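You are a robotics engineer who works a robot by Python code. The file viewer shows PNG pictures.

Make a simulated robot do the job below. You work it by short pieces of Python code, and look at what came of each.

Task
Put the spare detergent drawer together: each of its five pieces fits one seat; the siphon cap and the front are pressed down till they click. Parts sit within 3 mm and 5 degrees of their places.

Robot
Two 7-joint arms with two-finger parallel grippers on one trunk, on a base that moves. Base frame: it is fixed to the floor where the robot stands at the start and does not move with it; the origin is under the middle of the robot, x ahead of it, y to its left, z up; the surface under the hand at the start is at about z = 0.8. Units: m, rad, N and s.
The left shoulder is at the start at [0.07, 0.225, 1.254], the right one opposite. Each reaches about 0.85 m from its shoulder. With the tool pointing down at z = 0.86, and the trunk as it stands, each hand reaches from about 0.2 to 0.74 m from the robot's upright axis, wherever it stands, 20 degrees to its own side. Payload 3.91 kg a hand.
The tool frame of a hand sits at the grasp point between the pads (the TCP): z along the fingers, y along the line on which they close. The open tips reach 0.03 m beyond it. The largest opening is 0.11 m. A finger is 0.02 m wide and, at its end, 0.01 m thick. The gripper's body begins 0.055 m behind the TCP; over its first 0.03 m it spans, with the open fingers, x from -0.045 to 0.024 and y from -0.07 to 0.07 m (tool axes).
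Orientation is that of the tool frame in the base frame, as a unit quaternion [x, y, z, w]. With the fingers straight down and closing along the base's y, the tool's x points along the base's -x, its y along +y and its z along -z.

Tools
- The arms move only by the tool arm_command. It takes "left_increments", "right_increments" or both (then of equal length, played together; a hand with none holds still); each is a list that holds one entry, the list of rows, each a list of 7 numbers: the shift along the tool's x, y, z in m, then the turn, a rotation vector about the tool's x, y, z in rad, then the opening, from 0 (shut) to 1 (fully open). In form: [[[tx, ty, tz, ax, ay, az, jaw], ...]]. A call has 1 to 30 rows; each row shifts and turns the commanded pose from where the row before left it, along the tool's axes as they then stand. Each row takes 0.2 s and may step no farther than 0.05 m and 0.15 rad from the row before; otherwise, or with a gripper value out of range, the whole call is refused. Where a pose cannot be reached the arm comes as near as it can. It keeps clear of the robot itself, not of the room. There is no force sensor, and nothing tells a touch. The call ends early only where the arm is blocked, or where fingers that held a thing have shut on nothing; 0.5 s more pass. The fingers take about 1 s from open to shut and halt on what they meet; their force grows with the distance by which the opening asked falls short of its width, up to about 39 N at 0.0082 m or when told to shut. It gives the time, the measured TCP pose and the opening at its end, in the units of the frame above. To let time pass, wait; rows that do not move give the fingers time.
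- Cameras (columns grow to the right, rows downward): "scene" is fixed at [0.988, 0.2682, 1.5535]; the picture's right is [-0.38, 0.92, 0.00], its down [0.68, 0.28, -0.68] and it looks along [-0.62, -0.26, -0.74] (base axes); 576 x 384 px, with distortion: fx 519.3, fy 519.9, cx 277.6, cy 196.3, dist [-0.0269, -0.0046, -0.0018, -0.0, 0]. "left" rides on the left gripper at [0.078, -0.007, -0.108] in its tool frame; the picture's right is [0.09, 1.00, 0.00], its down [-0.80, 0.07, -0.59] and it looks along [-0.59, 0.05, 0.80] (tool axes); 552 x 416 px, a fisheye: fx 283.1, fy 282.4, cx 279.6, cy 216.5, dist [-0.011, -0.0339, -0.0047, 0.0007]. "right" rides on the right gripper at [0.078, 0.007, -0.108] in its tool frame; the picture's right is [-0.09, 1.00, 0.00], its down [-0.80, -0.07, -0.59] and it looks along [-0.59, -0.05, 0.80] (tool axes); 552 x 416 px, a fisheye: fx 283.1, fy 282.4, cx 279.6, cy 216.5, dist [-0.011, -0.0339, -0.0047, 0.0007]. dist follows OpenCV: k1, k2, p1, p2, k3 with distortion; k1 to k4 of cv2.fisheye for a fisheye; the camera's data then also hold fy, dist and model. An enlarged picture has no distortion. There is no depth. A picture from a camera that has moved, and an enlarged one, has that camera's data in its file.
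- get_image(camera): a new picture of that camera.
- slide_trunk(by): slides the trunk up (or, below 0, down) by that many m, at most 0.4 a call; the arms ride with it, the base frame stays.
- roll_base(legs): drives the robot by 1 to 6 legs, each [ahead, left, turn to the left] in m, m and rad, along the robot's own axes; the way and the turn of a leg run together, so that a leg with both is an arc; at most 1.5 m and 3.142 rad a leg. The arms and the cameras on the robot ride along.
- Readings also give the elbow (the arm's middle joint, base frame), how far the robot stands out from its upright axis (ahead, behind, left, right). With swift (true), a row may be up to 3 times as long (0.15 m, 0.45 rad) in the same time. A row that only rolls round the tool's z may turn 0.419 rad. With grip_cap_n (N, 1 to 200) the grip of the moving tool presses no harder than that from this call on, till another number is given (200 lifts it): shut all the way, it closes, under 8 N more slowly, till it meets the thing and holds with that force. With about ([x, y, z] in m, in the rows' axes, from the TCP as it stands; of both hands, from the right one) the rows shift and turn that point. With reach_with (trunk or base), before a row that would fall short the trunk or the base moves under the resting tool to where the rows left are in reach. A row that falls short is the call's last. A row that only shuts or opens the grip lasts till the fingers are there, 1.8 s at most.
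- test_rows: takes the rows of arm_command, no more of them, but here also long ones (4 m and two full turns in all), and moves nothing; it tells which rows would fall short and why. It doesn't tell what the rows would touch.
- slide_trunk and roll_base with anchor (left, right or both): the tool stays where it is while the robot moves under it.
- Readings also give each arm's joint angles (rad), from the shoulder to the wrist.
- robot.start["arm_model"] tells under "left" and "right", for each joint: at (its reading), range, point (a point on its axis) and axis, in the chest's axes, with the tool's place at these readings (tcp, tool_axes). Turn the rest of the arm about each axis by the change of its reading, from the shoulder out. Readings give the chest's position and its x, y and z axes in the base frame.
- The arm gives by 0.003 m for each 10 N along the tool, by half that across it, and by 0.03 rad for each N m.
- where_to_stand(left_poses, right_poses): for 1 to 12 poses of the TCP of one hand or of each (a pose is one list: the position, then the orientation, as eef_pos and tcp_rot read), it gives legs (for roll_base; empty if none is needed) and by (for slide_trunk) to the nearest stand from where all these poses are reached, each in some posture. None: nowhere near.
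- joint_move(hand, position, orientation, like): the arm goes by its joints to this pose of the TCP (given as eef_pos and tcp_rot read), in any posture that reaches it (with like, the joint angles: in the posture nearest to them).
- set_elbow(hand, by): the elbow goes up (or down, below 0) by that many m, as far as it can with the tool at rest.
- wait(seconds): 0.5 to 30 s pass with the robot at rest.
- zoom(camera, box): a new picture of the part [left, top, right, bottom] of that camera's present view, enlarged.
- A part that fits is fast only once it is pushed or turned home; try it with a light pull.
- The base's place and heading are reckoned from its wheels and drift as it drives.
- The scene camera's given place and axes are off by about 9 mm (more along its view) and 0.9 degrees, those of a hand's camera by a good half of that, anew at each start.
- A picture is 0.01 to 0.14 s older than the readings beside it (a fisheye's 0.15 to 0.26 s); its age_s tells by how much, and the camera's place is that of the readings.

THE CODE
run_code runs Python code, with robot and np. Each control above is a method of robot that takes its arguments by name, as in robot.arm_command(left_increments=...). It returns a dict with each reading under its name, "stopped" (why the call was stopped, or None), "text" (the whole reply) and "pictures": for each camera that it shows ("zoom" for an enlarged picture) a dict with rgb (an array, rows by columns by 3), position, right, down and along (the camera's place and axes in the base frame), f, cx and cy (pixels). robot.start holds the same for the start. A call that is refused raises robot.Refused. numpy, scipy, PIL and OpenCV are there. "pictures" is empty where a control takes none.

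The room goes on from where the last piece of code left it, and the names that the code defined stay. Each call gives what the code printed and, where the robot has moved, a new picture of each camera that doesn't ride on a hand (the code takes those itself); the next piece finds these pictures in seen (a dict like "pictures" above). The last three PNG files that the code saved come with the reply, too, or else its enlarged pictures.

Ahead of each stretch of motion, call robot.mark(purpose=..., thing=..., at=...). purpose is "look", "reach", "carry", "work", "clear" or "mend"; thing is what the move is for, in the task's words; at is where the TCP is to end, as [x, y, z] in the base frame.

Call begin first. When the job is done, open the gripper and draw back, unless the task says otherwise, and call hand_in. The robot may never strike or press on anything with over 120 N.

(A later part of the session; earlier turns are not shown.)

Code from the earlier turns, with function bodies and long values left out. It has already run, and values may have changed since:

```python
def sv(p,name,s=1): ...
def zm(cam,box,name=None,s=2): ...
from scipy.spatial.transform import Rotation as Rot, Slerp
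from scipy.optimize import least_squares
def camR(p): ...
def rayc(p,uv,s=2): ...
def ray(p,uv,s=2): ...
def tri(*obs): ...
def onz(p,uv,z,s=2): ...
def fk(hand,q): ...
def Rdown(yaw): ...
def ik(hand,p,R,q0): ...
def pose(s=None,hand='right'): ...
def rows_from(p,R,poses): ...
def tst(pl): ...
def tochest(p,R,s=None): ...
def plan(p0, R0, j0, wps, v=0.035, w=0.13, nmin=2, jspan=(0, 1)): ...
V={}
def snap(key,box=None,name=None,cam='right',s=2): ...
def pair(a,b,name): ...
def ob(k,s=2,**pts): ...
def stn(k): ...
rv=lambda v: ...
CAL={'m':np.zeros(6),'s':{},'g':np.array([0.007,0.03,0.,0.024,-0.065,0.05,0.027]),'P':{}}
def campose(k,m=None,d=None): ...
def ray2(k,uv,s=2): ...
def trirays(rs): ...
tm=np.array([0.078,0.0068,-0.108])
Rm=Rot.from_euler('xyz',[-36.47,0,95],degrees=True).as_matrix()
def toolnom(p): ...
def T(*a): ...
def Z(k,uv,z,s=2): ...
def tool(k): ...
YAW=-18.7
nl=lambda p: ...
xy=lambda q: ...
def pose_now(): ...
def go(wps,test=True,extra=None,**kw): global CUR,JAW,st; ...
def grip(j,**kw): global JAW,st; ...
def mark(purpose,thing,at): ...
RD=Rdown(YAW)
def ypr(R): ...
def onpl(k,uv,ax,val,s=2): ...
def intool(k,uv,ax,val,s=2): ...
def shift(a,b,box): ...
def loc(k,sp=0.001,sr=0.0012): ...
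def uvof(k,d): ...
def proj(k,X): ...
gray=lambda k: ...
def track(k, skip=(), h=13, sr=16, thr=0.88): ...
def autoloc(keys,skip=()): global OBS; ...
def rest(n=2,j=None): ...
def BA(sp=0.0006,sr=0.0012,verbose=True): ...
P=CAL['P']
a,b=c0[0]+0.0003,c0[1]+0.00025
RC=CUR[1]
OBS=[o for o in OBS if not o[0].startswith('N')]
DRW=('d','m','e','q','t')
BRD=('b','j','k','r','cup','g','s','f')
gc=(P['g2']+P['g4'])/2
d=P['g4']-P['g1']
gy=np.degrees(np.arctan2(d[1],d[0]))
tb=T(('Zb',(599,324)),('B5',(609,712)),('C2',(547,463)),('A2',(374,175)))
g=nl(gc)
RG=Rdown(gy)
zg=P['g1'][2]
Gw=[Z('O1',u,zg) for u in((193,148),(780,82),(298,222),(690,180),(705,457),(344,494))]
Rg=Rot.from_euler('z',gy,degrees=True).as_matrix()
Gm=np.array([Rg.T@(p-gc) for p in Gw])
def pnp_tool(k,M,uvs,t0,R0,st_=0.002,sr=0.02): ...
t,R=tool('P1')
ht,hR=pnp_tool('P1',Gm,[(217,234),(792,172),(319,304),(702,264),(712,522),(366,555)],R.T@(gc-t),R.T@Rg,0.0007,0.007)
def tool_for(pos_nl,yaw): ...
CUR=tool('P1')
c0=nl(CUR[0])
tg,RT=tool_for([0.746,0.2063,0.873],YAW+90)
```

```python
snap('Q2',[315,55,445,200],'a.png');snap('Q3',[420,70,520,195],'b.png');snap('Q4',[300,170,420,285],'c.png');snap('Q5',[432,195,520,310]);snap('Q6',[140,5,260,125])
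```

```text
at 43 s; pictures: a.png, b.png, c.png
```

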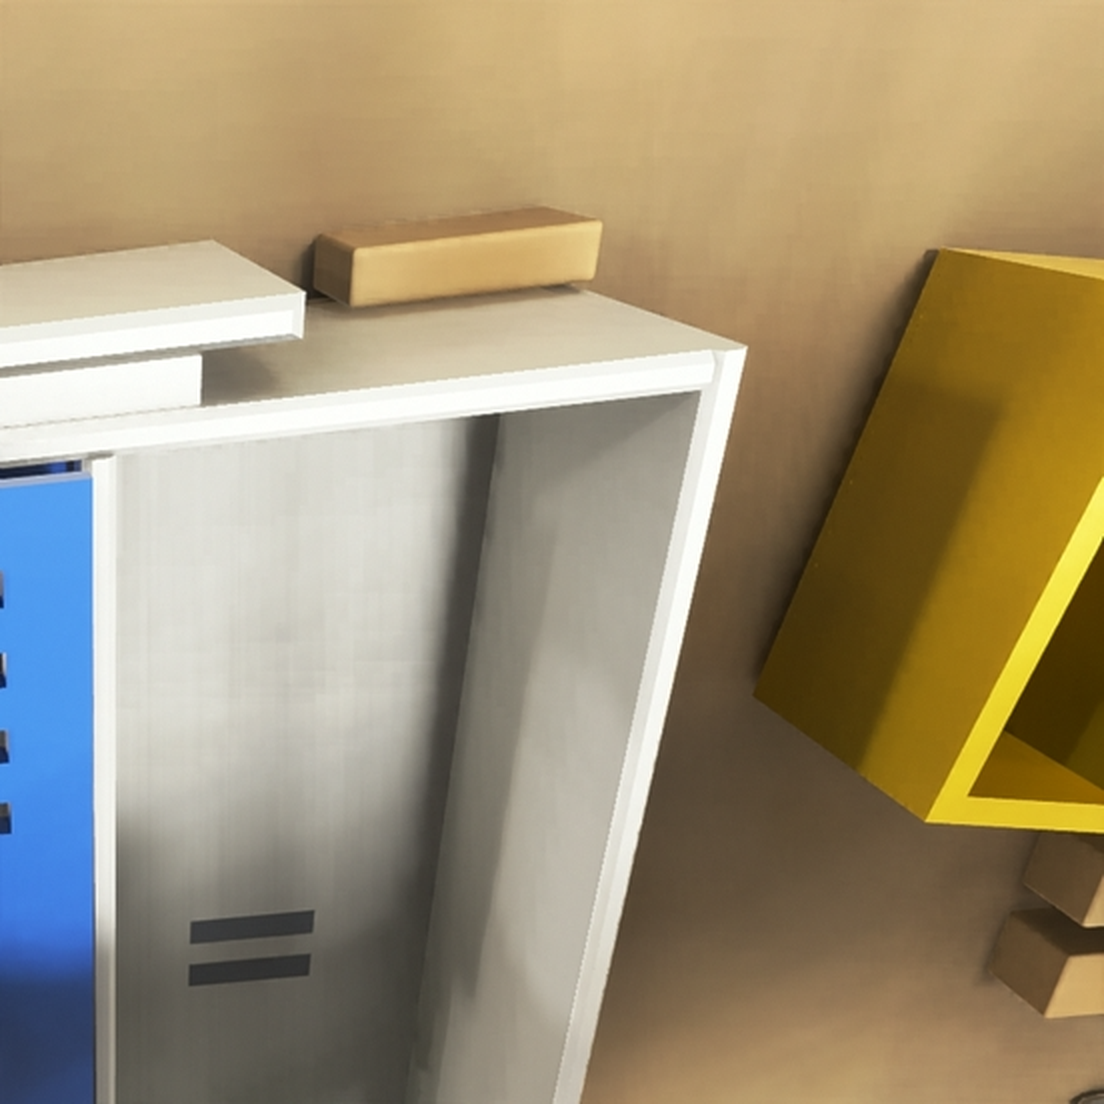

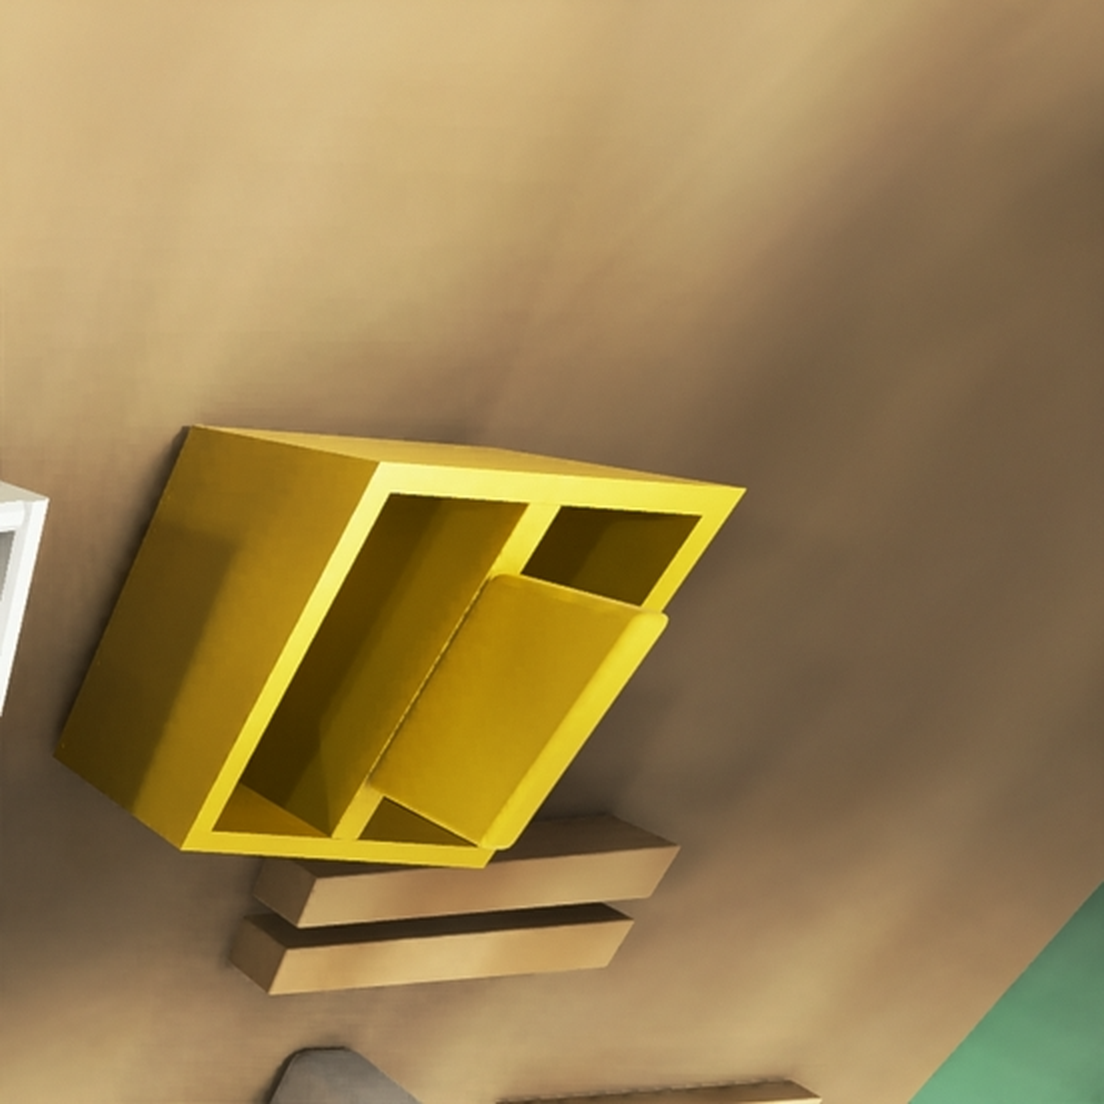

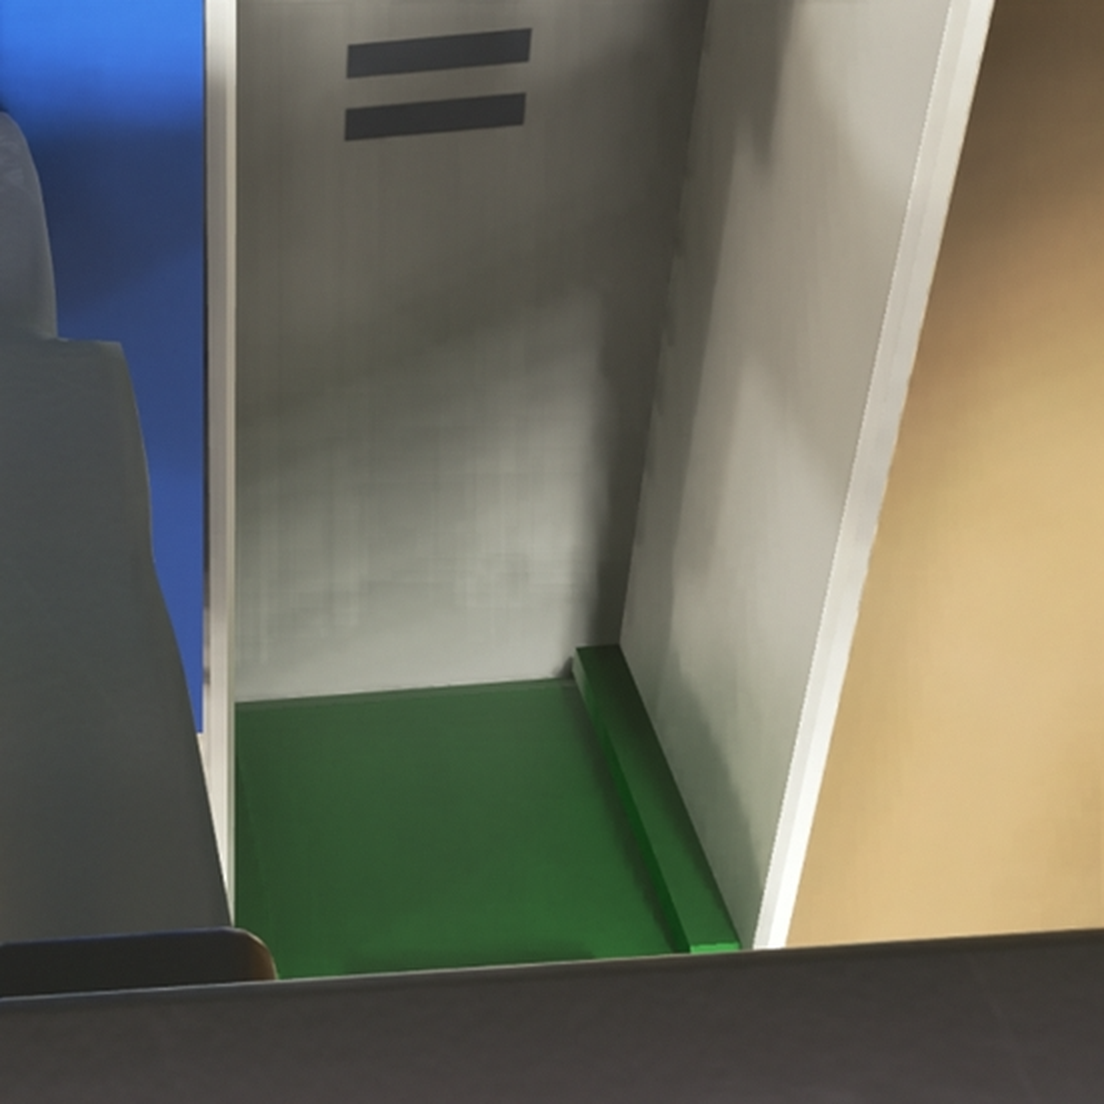

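```python
ob('Q4',m1=(532,28),m2=(524,124),m3=(344,141),m4=(348,45))
ob('Q1',dFR=(204,328),t1=(888,199),t2=(689,222));ob('Q2',dNR=(747,347))
loc('Q1')
for o in OBS:
    if o[0].startswith('Q'): print(o[1],(proj(o[0],P[o[1]])-uvof(o[0],o[2])).round(1),end=' ')
ht,hR=pnp_tool('Q1',Gm,[(231,373),(783,317),(329,443),(699,405),(707,654),(373,686)],ht,hR,0.0003,0.004)
t,R=tool('Q1');print('centre',nl(t+R@ht),np.degrees(nl(Rot.from_matrix(R@hR@Rot.from_euler('z',YAW+90,degrees=True).as_matrix().T).as_rotvec())))
for s1 in(-1,1):
    for s2 in(-1,1): print(nl(t+R@(ht+hR@np.array([s1*.05215,s2*.02465,0]))))
zr=P['dNR'][2]
print('far wall outer',[onpl('Q1',u,2,zr) for u in((204,328),(277,668),(358,1000))])
print('mid wall near side',[onpl('Q4',u,2,zr+.0005) for u in((237,10),(235,700),(234,920))],onpl('Q2',(116,470),2,zr+.0005))
print('near wall outer',[onpl('Q4',u,2,zr+.0005) for u in((995,5),(784,945))],onpl('Q2',(746,350),2,zr+.0005))
print('front wall inner',[onpl('Q2',u,2,zr-.0005) for u in((699,391),(120,454))],onpl('Q1',(700,304),2,zr-.0005))
print('cup',[(onpl('Q3',u,2,P['cupA'][2])-nl(P[n]))*1000 for n,u in dict(cupB=(381,462),cupA=(747,488),cupC=(182,849),cupD=(484,868)).items()])
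print('ledge gap',[onpl('L5',u,2,P['e1'][2]) for u in((503,426),(556,420))])
```

```text
loc Q1 n 8 rms 0.54 d [-0.9 -2.2 -0.6] tool [0.7459 0.2044 0.905 ] [-0.12  0.01 89.4 ]
m1 [-0.7  0.8] m2 [-0.6 -0.1] m3 [ 0.8 -0.4] m4 [-0.2  0.3] dFR [ 0.7 -0.8] t1 [-0.4  0.7] t2 [ 0.  -0.2] dNR [ 0.6 -0.3] pnp rms 0.42746764298412615 d mm [-0.0232  0.0288  0.007 ] deg [-0.0344 -0.1618  0.144 ]
centre [0.7459 0.2049 0.8727] [ 0.3217 -0.2362 -0.5609]
[0.77   0.1526 0.8725]
[0.7207 0.153  0.8723]
[0.771  0.2569 0.8731]
[0.7218 0.2573 0.8729]
far wall outer [array([0.7737, 0.1503, 0.8631]), array([0.7743, 0.1845, 0.8631]), array([0.774 , 0.2297, 0.8631])]
mid wall near side [array([0.7176, 0.1962, 0.8636]), array([0.7179, 0.263 , 0.8636]), array([0.718 , 0.292 , 0.8636])] [0.7176 0.1546 0.8636]
near wall outer [array([0.6645, 0.2015, 0.8636]), array([0.665 , 0.3014, 0.8636])] [0.6645 0.1509 0.8636]
front wall inner [array([0.6673, 0.1539, 0.8626]), array([0.7171, 0.1535, 0.8626])] [0.7273 0.1533 0.8626]
cup [array([-0.5782, -0.0531, -0.0038]), array([-0.7924, -0.0699,  0.    ]), array([-0.5069, -0.367 ,  0.0368]), array([-0.6048,  0.1563,  0.0092])]
ledge gap [array([0.7234, 0.1536, 0.8569]), array([0.7233, 0.1575, 0.8569])]
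at 43 s; pictures: none, as the robot has not moved
```

```python
e=[onpl('Q2',(92,478),2,0.8724),onpl('Q4',(206,5),2,0.8726),onpl('Q4',(201,730),2,0.8729)];print(e)
CUR=tool('Q1');c0=nl(CUR[0]);a,b=c0[0]-0.0001,c0[1]+0.0013
RT=rv(xy(np.radians([-0.15,0.1,0.3])))@CUR[1]
mark('carry','blue grate',xy([a,b,0.892]))
go([(xy([a,b,0.9005]),RT,0),(xy([a,b,0.8912]),RT,0)],v=0.0035,extra=rest(2))
snap('S1',[190,55,370,235],'a.png');snap('SS',[70,284,220,384],'b.png',cam='scene');snap('S2',[300,50,450,205]);snap('S4',[300,140,420,285])
autoloc(['S1','S2','S4'],skip=BRD+('e','q'))
```

```text
[array([0.7208, 0.153 , 0.8724]), array([0.721 , 0.191 , 0.8726]), array([0.722 , 0.2572, 0.8729])]
rows 7 stop None nl [0.7469 0.2072 0.8927] err mm [1.1 1.5 1.5] rot err deg [-0.18 -0.02  0.45] open 0.0029 q [1.321, 1.18, -1.861, 0.974, -1.079, 0.195, 0.588] chest [0.1393, 0.33, 1.3248]
loc S1 n 17 rms 0.51 d [-0.  -1.3 -0.3] tool [0.7456 0.2064 0.8927] [-0.31  0.3  89.96]
loc S1 n 17 rms 0.51 d [-0.  -1.3 -0.3] tool [0.7456 0.2064 0.8927] [-0.31  0.3  89.96]
['dFR', 'm1', 'm2', 'm3', 'm4', 't1', 't2', 'dNR', 'm1', 'm2', 'm3', 'm4', 't1', 'm1', 'm2', 'm3', 'm4']
at 44 s; pictures: scene, a.png, b.png
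```

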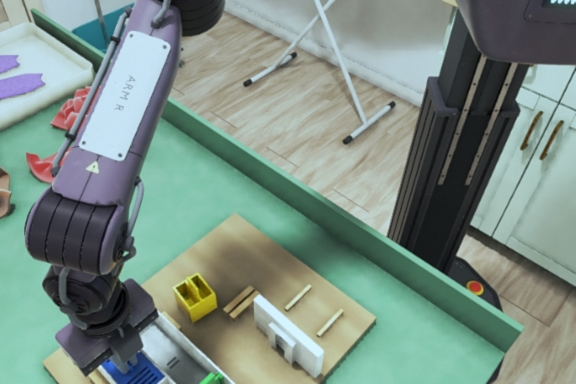

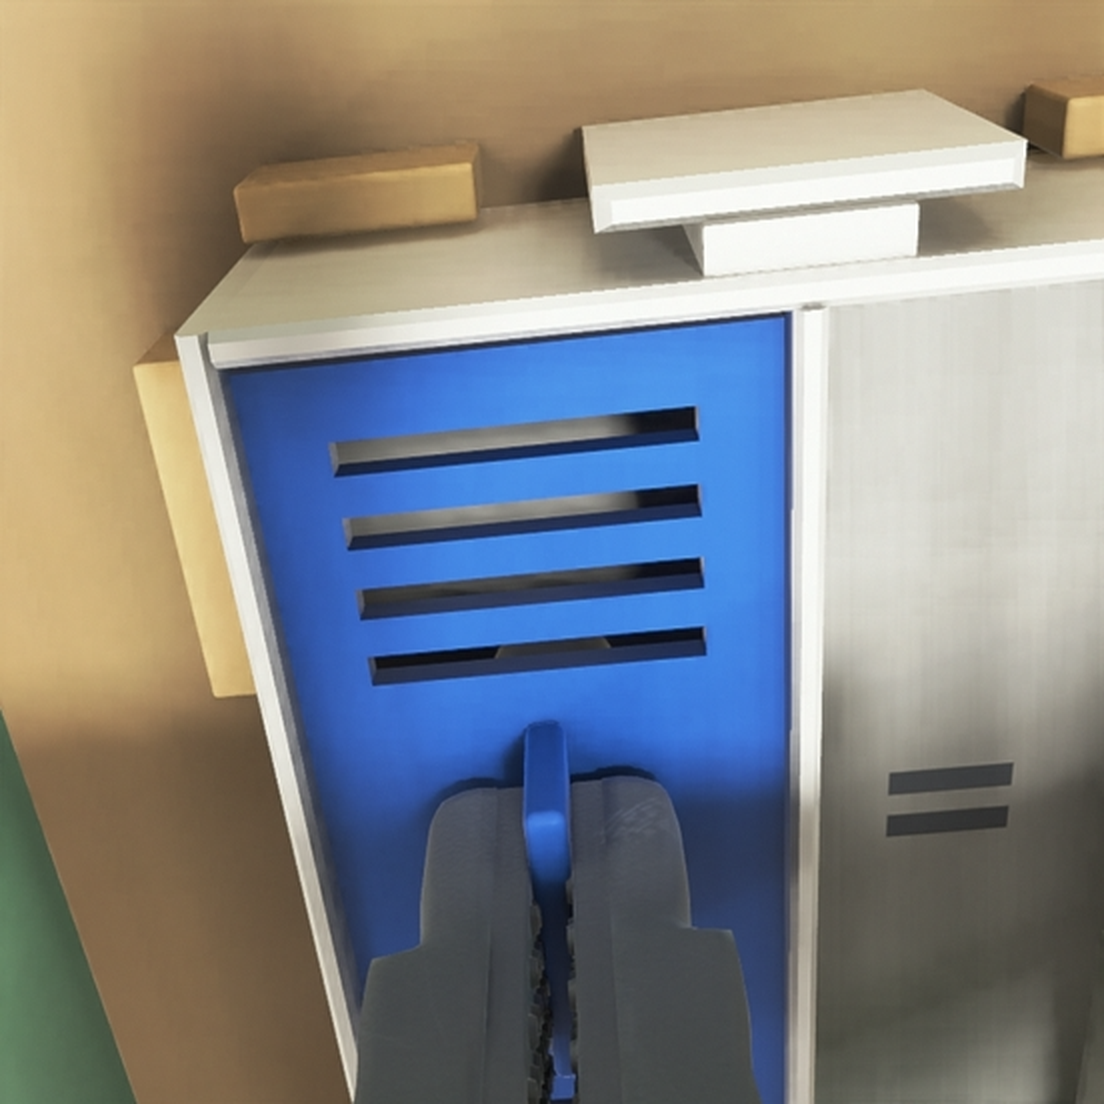

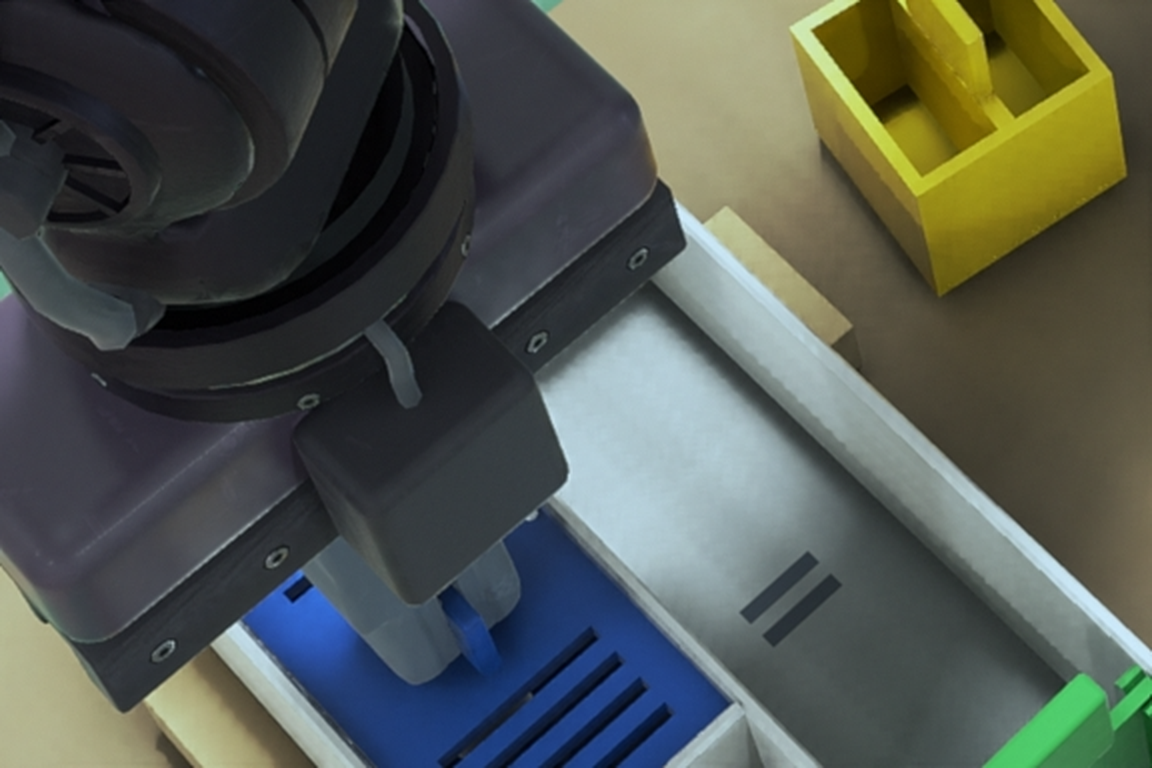

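```python
cc=np.mean([P['cup'+x] for x in 'ABCD'],0);d=(P['cupD']-P['cupA']+P['cupC']-P['cupB'])/2;d2=(P['cupB']-P['cupA']+P['cupC']-P['cupD'])/2
cy=np.degrees(np.arctan2(d[1],d[0]));print(nl(cc),cy,np.linalg.norm(d),np.linalg.norm(d2))
h=T(('Zb',(249,483)),('Q3',(576,731)),('E4',(448,741)));print(nl(h[0]),h[1])
g=nl(cc);RG=Rdown(cy)
mark('clear','blue grate',xy([a,b,0.925]))
grip(0.16)
CUR=(xy([a+0.0004,b+0.0006,0.8914]),tool('S1')[1])
mark('reach','yellow cup',xy([g[0],g[1],0.887]))
go([(xy([a,b,0.916]),CUR[1],0.16),(xy([0.715,0.203,0.932]),Rdown(69),0.18),(xy([g[0]+0.02,g[1]+0.003,0.93]),Rdown(cy+1),0.2),(xy([g[0],g[1],0.912]),RG,0.2)],v=0.028,extra=rest(2,0.2))
snap('U',None,'a.png');snap('U1',[205,100,355,250],'b.png');snap('U2',[50,60,230,280]);snap('U3',[330,150,520,290]);snap('US',[70,284,220,384],'c.png',cam='scene')
autoloc(['U1','U2','U3'],skip=DRW)
```

```text
[0.6028 0.1811 0.8538] 61.84812369625267 0.049405754098809436 0.04591704046297699
[0.6024 0.1806 0.8747] [0.5  0.59 0.22]
grip None 0.0176 [0.7449 0.2075 0.8913] err mm [-0.9  1.8  0.1] rot err deg [-0.18 -0.02  0.61]
rows 10 stop None nl [0.6021 0.1816 0.9118] err mm [-0.7  0.5 -0.2] rot err deg [0.   0.   0.16] open 0.0208 q [1.368, 1.655, -1.881, 1.74, -1.059, -0.068, 0.958] chest [0.1402, 0.3297, 1.3224]
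loc U1 n 4 rms 0.15 d [ 0.4 -0.4 -0.2] tool [0.6024 0.1812 0.9118] [ 0.01  0.09 80.73]
loc U1 n 4 rms 0.15 d [ 0.4 -0.4 -0.2] tool [0.6024 0.1812 0.9118] [ 0.01  0.09 80.73]
['j1', 'j2', 'j1', 'b4']
at 47 s; pictures: scene, a.png, b.png, c.png
```

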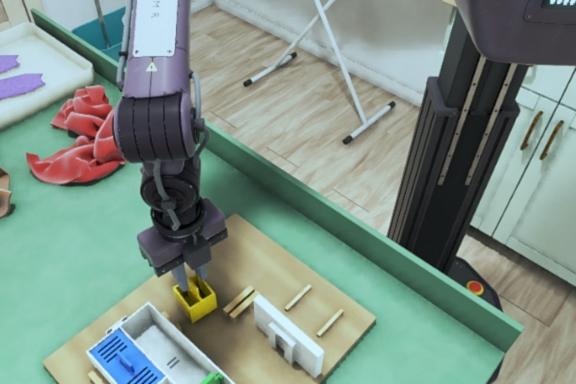

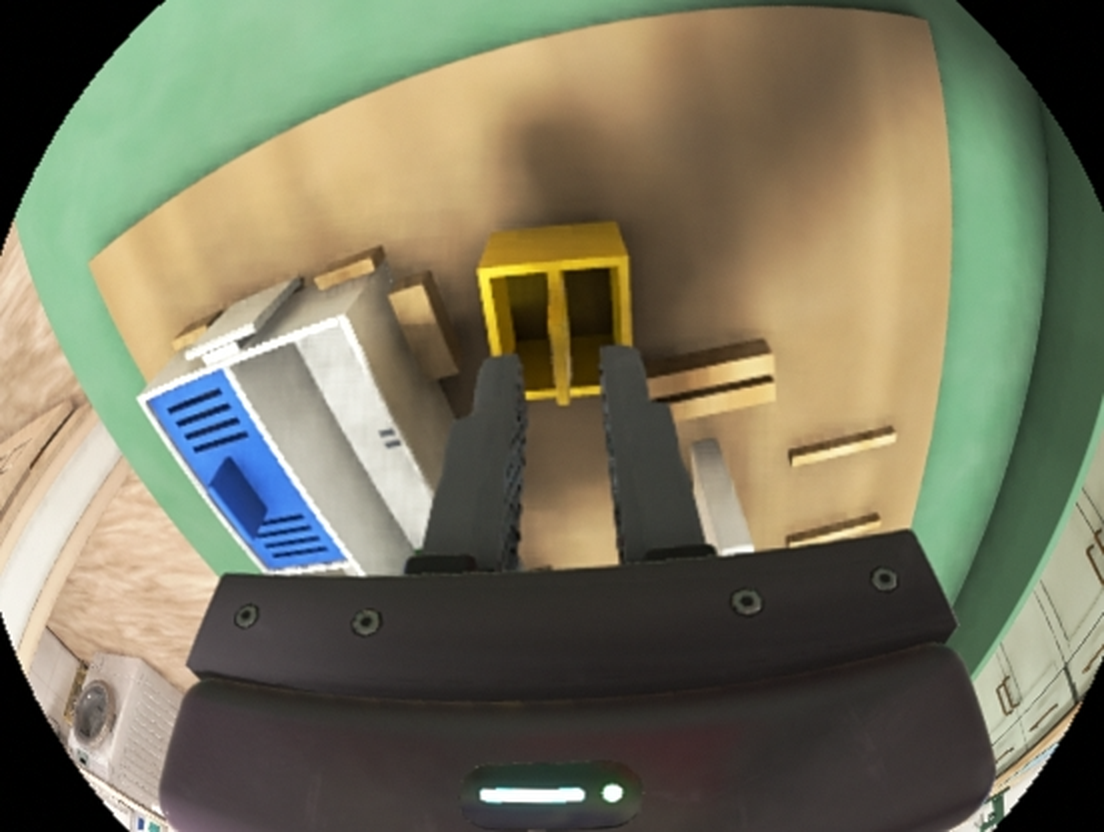

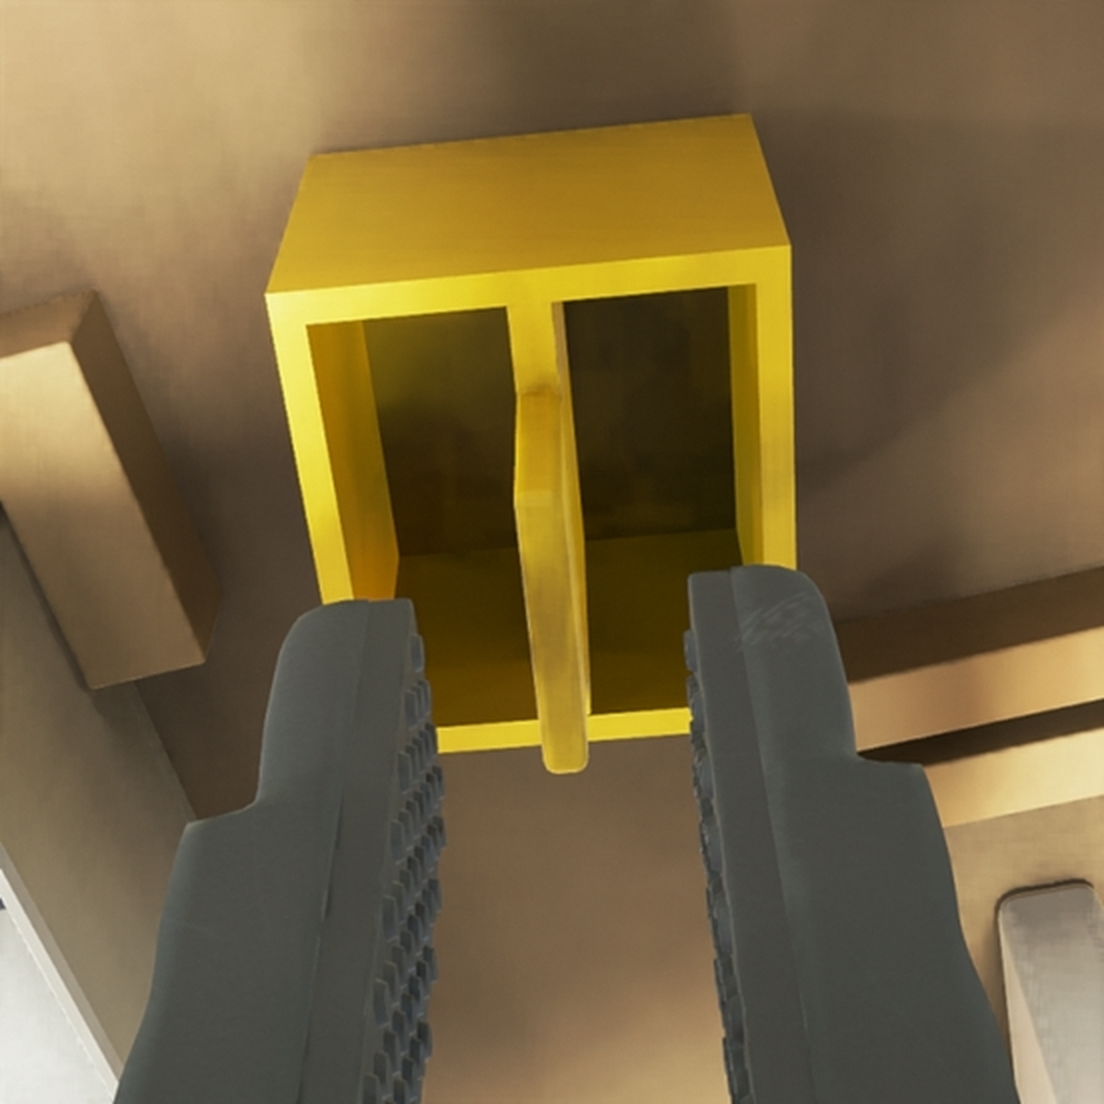

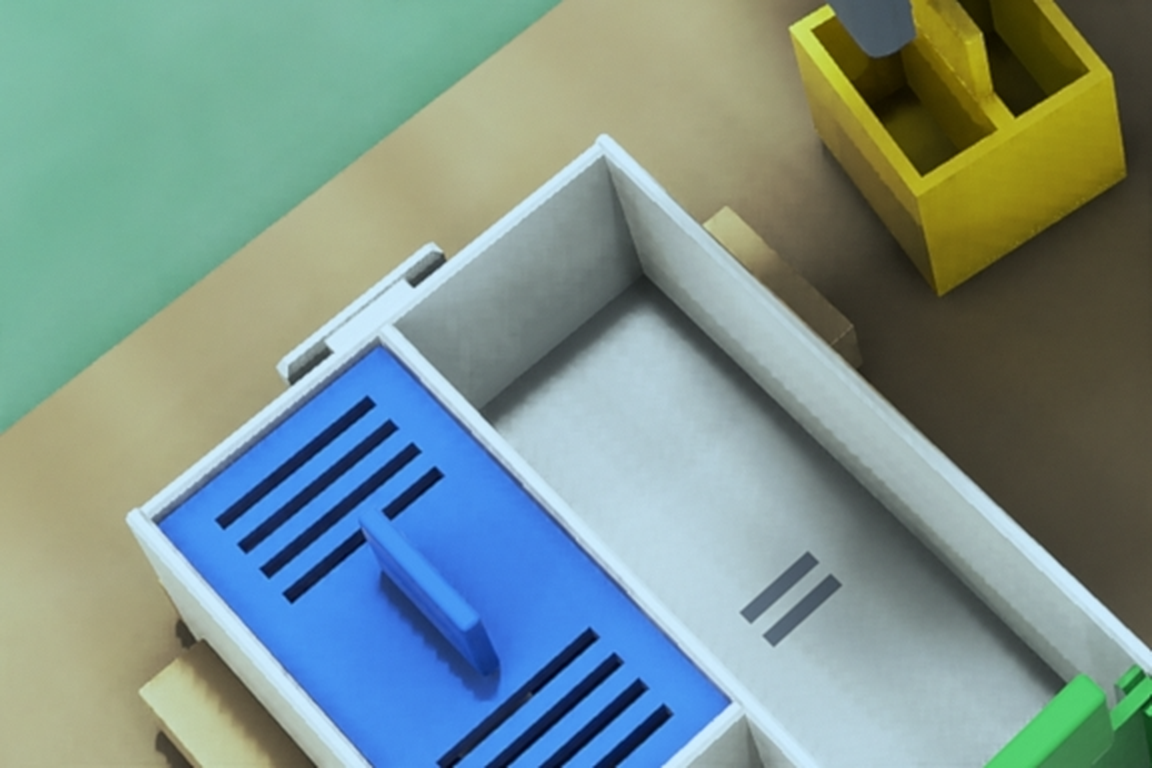

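```python
snap('U4',[75,120,170,200],'c.png')
ob('U1',cupB=(265,294),cupA=(791,244));loc('U1')
zc=cc[2];Rg=Rot.from_euler('z',cy,degrees=True).as_matrix()
print([Rg.T@(Z('U1',u,zc)-cc) for u in((265,294),(791,244),(306,324),(756,283),(442,753),(690,733))])
def onlocal(k,uv,c,Rl,ax,val):
    o,d=ray2(k,uv);o=Rl.T@(o-c);d=Rl.T@d;return o+d*(val-o[ax])/d[ax]
print([onlocal('U1',u,cc,Rg,0,-0.0247) for u in((312,155),(750,113))],[onlocal('Zb',(438,669),cc,Rg,0,0.0247),onlocal('Za',(940,296),cc,Rg,0,0.0247),onlocal('A2',(712,697),cc,Rg,1,0.023)])
CUR=tool('U1');tg=xy([g[0],g[1],0.8865])
mark('reach','yellow cup',tg)
go([(tg,RG,0.16)],v=0.014)
grip(0.0)
snap('W1',[205,100,355,250],'a.png');snap('W2',[30,80,230,280]);snap('W3',[330,150,520,290])
autoloc(['W1','W2','W3'],skip=DRW+('cup',))
```

```text
loc U1 n 6 rms 0.27 d [ 0.3 -0.3 -0.1] tool [0.6023 0.1813 0.9119] [ 0.    0.09 80.71]
[array([-0.0247, -0.023 ,  0.    ]), array([-0.0247,  0.0229,  0.    ]), array([-0.0217, -0.0199,  0.    ]), array([-0.0216,  0.0198,  0.    ]), array([ 0.0247, -0.0137,  0.    ]), array([0.0247, 0.0118, 0.    ])]
[array([-0.0247, -0.0227, -0.0399]), array([-0.0247,  0.0229, -0.0396])] [array([ 0.0247,  0.0225, -0.0397]), array([ 0.0247, -0.0229, -0.0395]), array([ 0.0245,  0.023 , -0.0401])]
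rows 3 stop None nl [0.6022 0.1809 0.8874] err mm [-0.6 -0.1  0.9] rot err deg [-0.1   0.24  0.16] open 0.018 q [1.319, 1.606, -1.918, 1.691, -0.974, -0.059, 0.958] chest [0.1399, 0.3296, 1.3224]
grip None 0.0026 [0.6024 0.1805 0.8873] err mm [-0.3 -0.6  0.8] rot err deg [-0.1   0.24  0.16]
loc W1 n 3 rms 0.1 d [ 0.  -0.1 -0.8] tool [0.6026 0.1807 0.8866] [ 0.16  0.19 80.72]
loc W1 n 3 rms 0.1 d [ 0.  -0.1 -0.8] tool [0.6026 0.1807 0.8866] [ 0.16  0.19 80.72]
['j2', 'j1', 'b4']
at 49 s; pictures: scene, c.png, a.png
```

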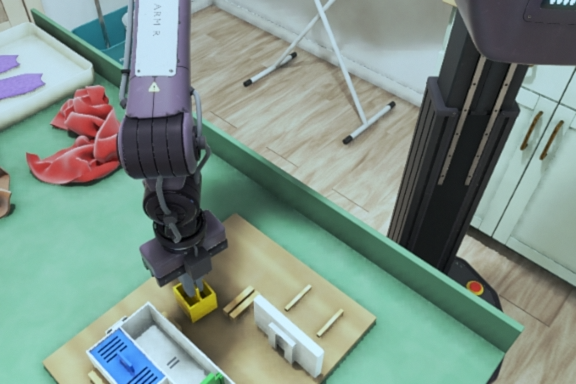

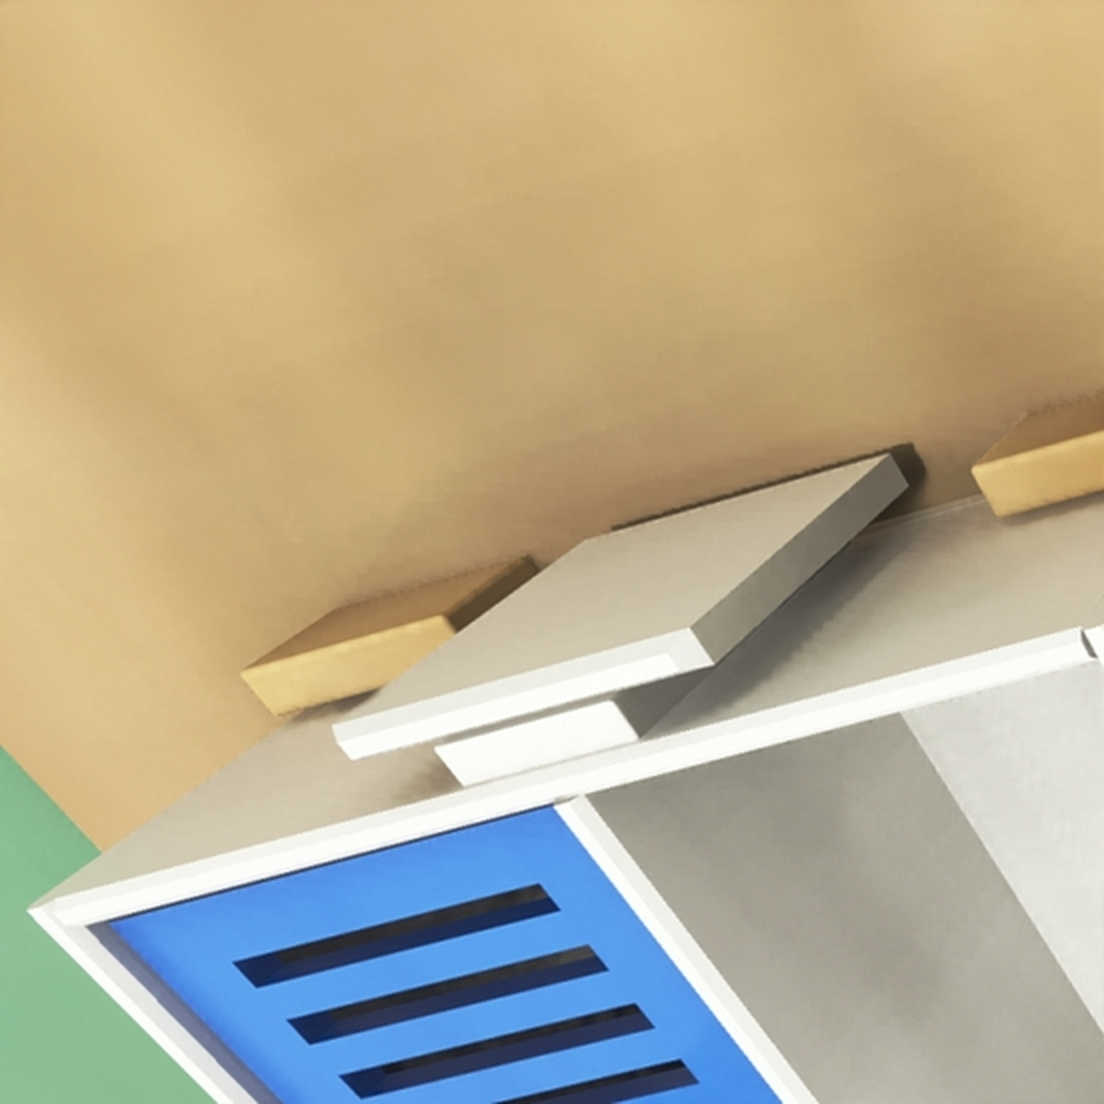

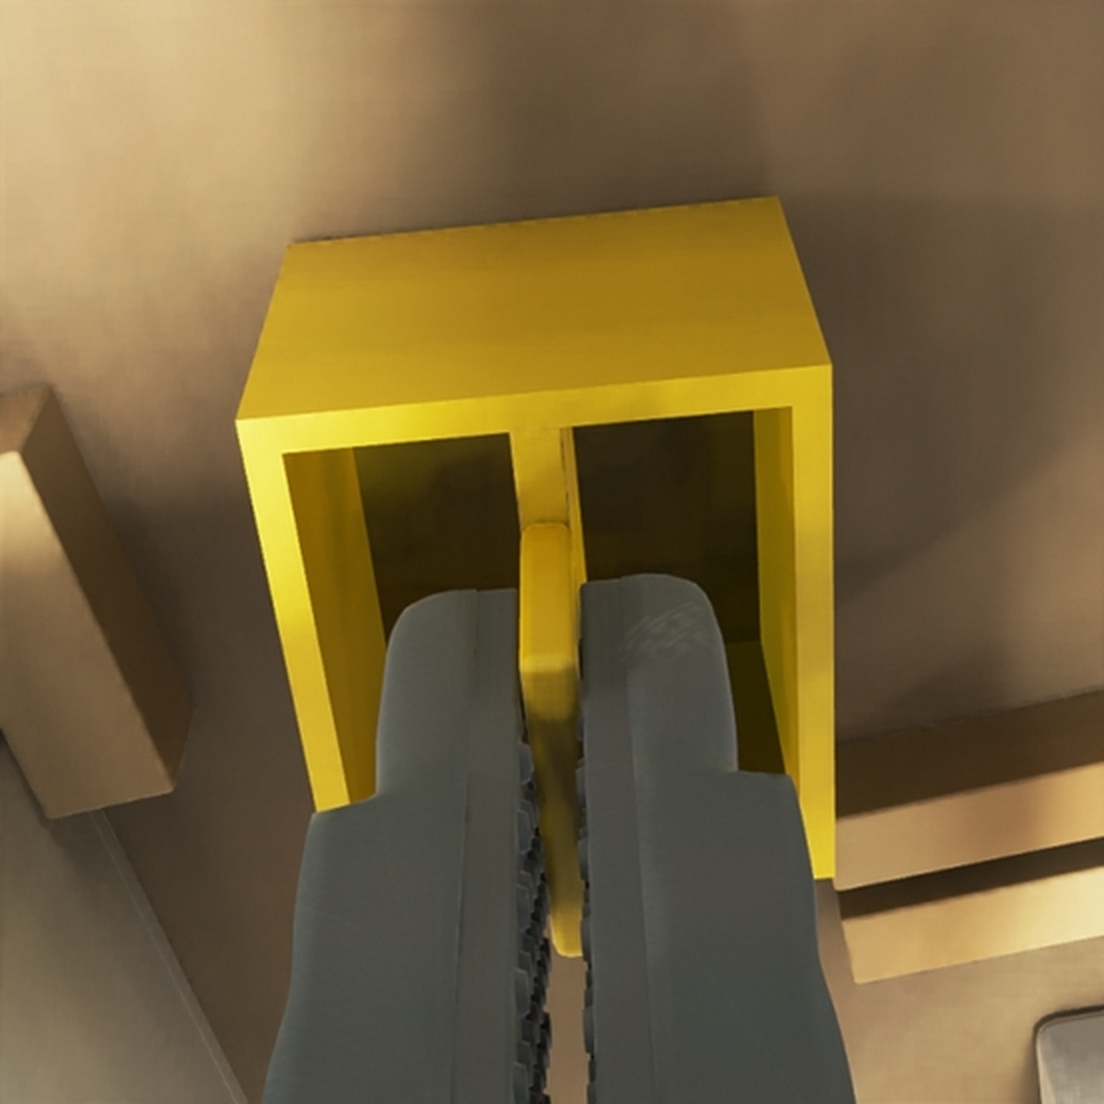

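```python
GONE=('v','cap','post','g','s','cup','e')
Cm=np.array([[-.0247,-.02295,0],[-.0247,.02295,0],[.0247,.02295,0],[-.0247,-.02295,-.0398],[-.0247,.02295,-.0398],[-.0217,-.0199,0],[-.0217,.0199,0]])
t,R=tool('W1')
ht,hR=pnp_tool('W1',Cm,[(235,420),(832,363),(834,878),(289,244),(778,197),(282,454),(792,406)],R.T@(cc-t),R.T@Rg,0.0007,0.007)
print(ht,np.degrees(Rot.from_matrix(hR@np.diag([-1.,1,-1])).as_rotvec()))
CUR=tool('W1');c0=nl(CUR[0])
tg,RT=tool_for([0.7458,0.3632,0.909],YAW)
mark('carry','yellow cup',tg)
go([(xy([c0[0],c0[1],0.925]),CUR[1],0),(xy([0.612,0.195,0.968]),Rdown(54),0),(xy([0.735,0.348,0.972]),Rdown(-12),0),(tg+[0,0,0.014],RT,0),(tg,RT,0)],v=0.03,extra=rest(2))
snap('X',None,'a.png');snap('X1',[205,100,355,250],'b.png');snap('X2',[130,10,370,135],'c.png');snap('X3',[25,30,235,250])
```

```text
pnp rms 0.36304878554101855 d mm [-0.2161  0.1361  0.2488] deg [-0.0338 -0.0409 -0.1189]
[-0.0006 -0.0001  0.033 ] [ 0.1866 -0.0787  0.0581]
rows 17 stop None nl [0.7459 0.3648 0.9437] err mm [0.7 1.6 1.7] rot err deg [ 0.06 -0.15 -0.11] open 0.0025 q [1.401, 0.923, -1.71, 0.935, -1.279, 0.079, 2.334] chest [0.1405, 0.3309, 1.3232]
at 52 s; pictures: scene, a.png, b.png, c.png
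```

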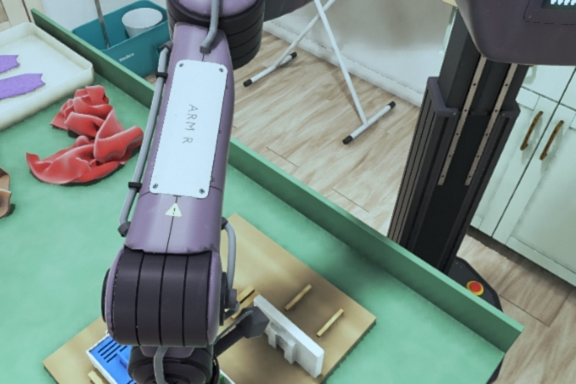

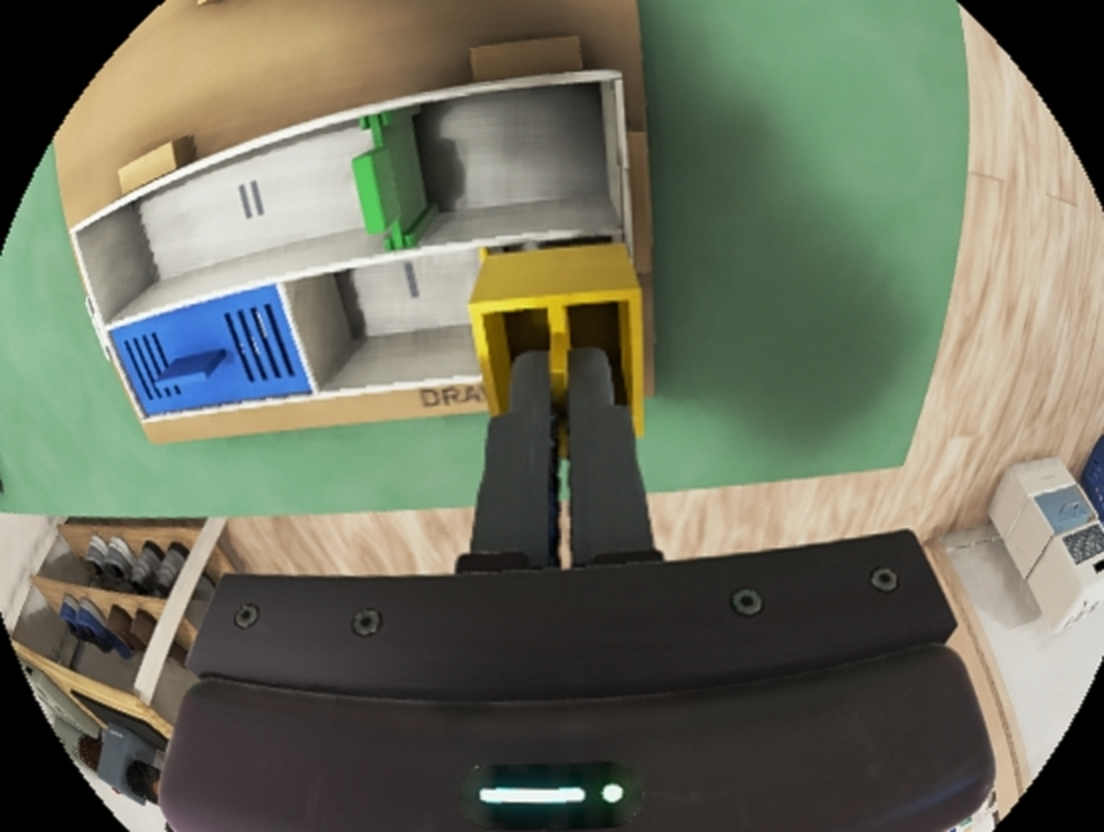

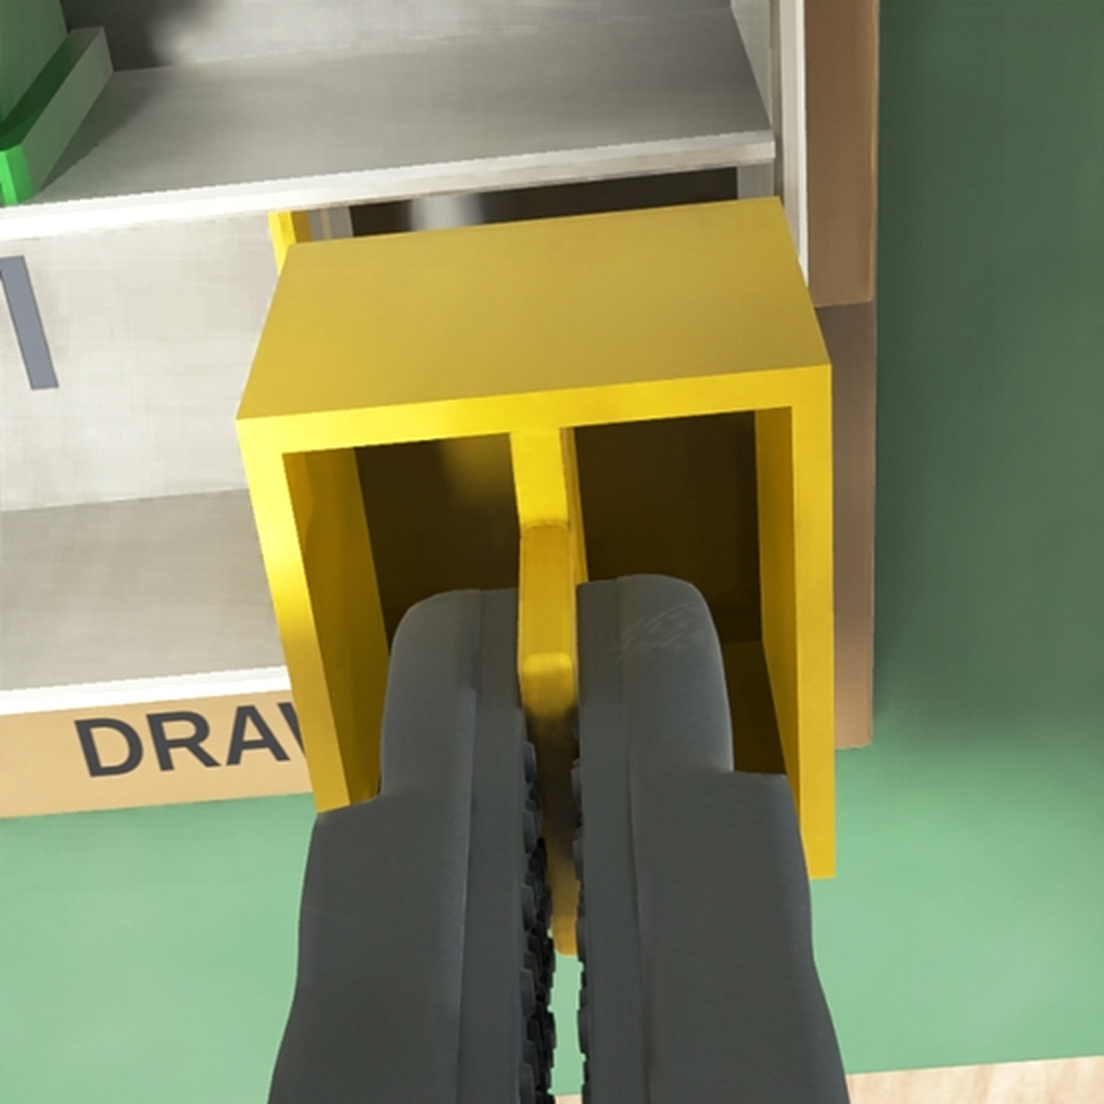

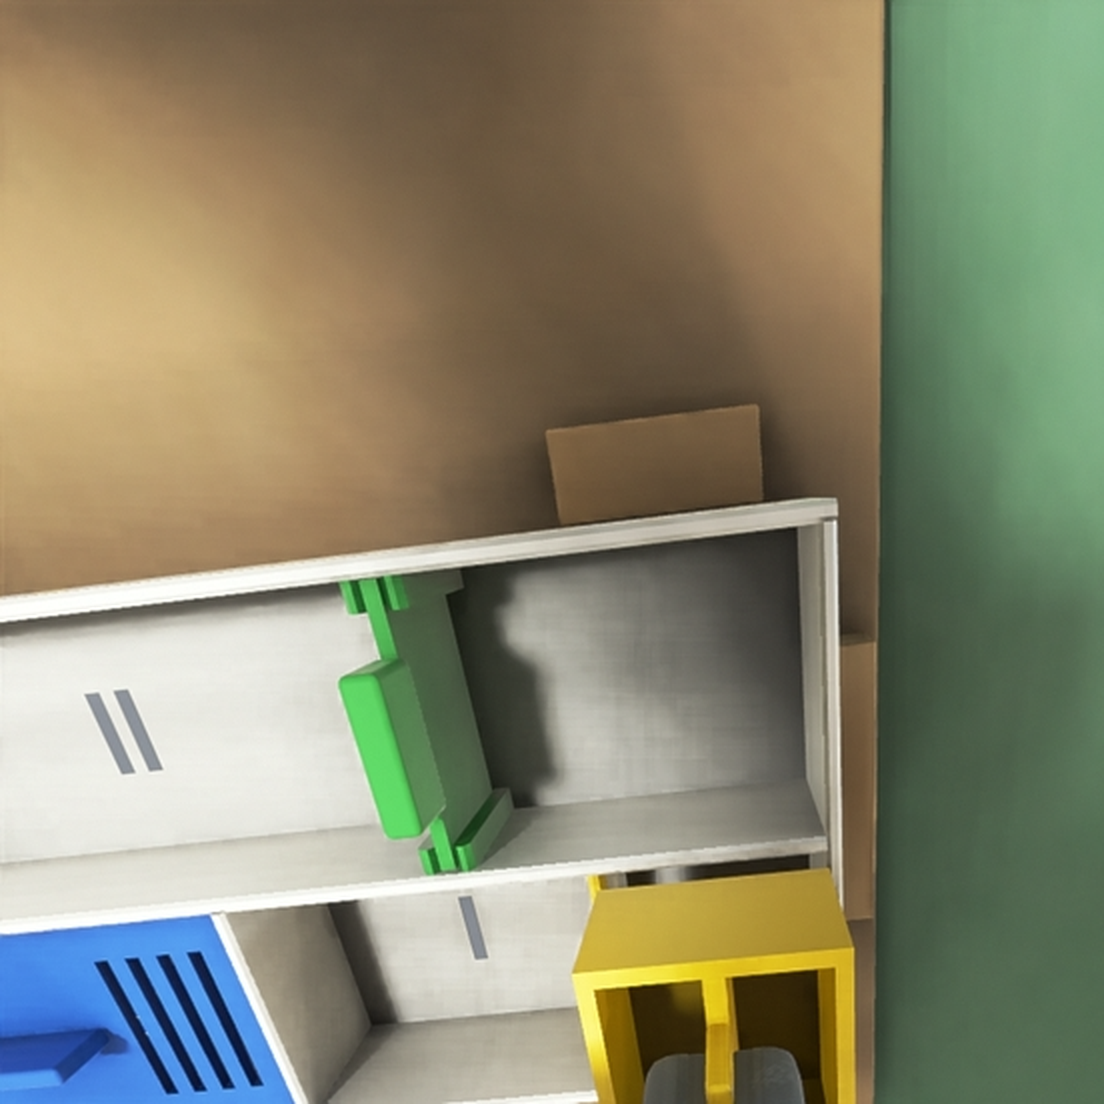

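```python
snap('X4',[232,85,326,165],'a.png')
ob('X2',dNL=(837,499),m1=(84,695),m2=(128,689),m3=(163,769),m4=(122,774))
autoloc(['X3'],skip=BRD)
t,R=tool('X1');print('centre',nl(t+R@ht),np.degrees(nl(Rot.from_matrix(R@hR@Rot.from_euler('z',YAW,degrees=True).as_matrix().T).as_rotvec())))
for s1 in(-1,1):
    for s2 in(-1,1): print(nl(t+R@(ht+hR@np.array([s1*.0247,s2*.02295,-.0398]))))
print('mid wall far side',[onpl('X1',u,2,zr+.0003) for u in((5,238),(400,200),(773,163))])
print('mid wall near side',[onpl('X1',u,2,zr-.0005) for u in((100,197),(400,167),(773,130))])
print('far wall',[onpl('X1',u,2,zr) for u in((5,689),(280,666),(5,714),(285,691))])
print('back wall',[onpl('X1',u,2,zr-.0005) for u in((771,20),(775,190),(804,20),(807,270))])
print('yellow',[onpl('X1',u,2,0.851) for u in((269,214),(306,211),(310,240))])
```

```text
loc X3 n 8 rms 1.68 d [ 0.  -0.8 -1.4] tool [0.7457 0.3638 0.9419] [ 0.23 -0.13 -0.07]
loc X3 n 7 rms 0.27 d [ 0.  -0.8 -1.3] tool [0.7457 0.3638 0.9419] [ 0.23 -0.13 -0.09]
['dNL', 'm1', 'm2', 'm3', 'm4', 'm3', 'm4']
centre [0.7464 0.3639 0.9089] [ 0.0441 -0.2066 -0.1464]
[0.7218 0.341  0.869 ]
[0.7219 0.3869 0.8691]
[0.7712 0.3409 0.8692]
[0.7713 0.3868 0.8692]
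mid wall far side [array([0.7203, 0.313 , 0.8634]), array([0.7205, 0.3515, 0.8634]), array([0.7206, 0.3871, 0.8634])]
mid wall near side [array([0.7176, 0.3228, 0.8626]), array([0.7177, 0.3518, 0.8626]), array([0.7178, 0.3872, 0.8626])]
far wall [array([0.7705, 0.2991, 0.8631]), array([0.7707, 0.3305, 0.8631]), array([0.7737, 0.2982, 0.8631]), array([0.774 , 0.3305, 0.8631])]
back wall [array([0.708 , 0.3873, 0.8626]), array([0.7234, 0.3873, 0.8626]), array([0.7083, 0.3903, 0.8626]), array([0.7315, 0.3902, 0.8626])]
yellow [array([0.7245, 0.3367, 0.851 ]), array([0.7246, 0.3405, 0.851 ]), array([0.7276, 0.3404, 0.851 ])]
at 52 s; pictures: a.png
```

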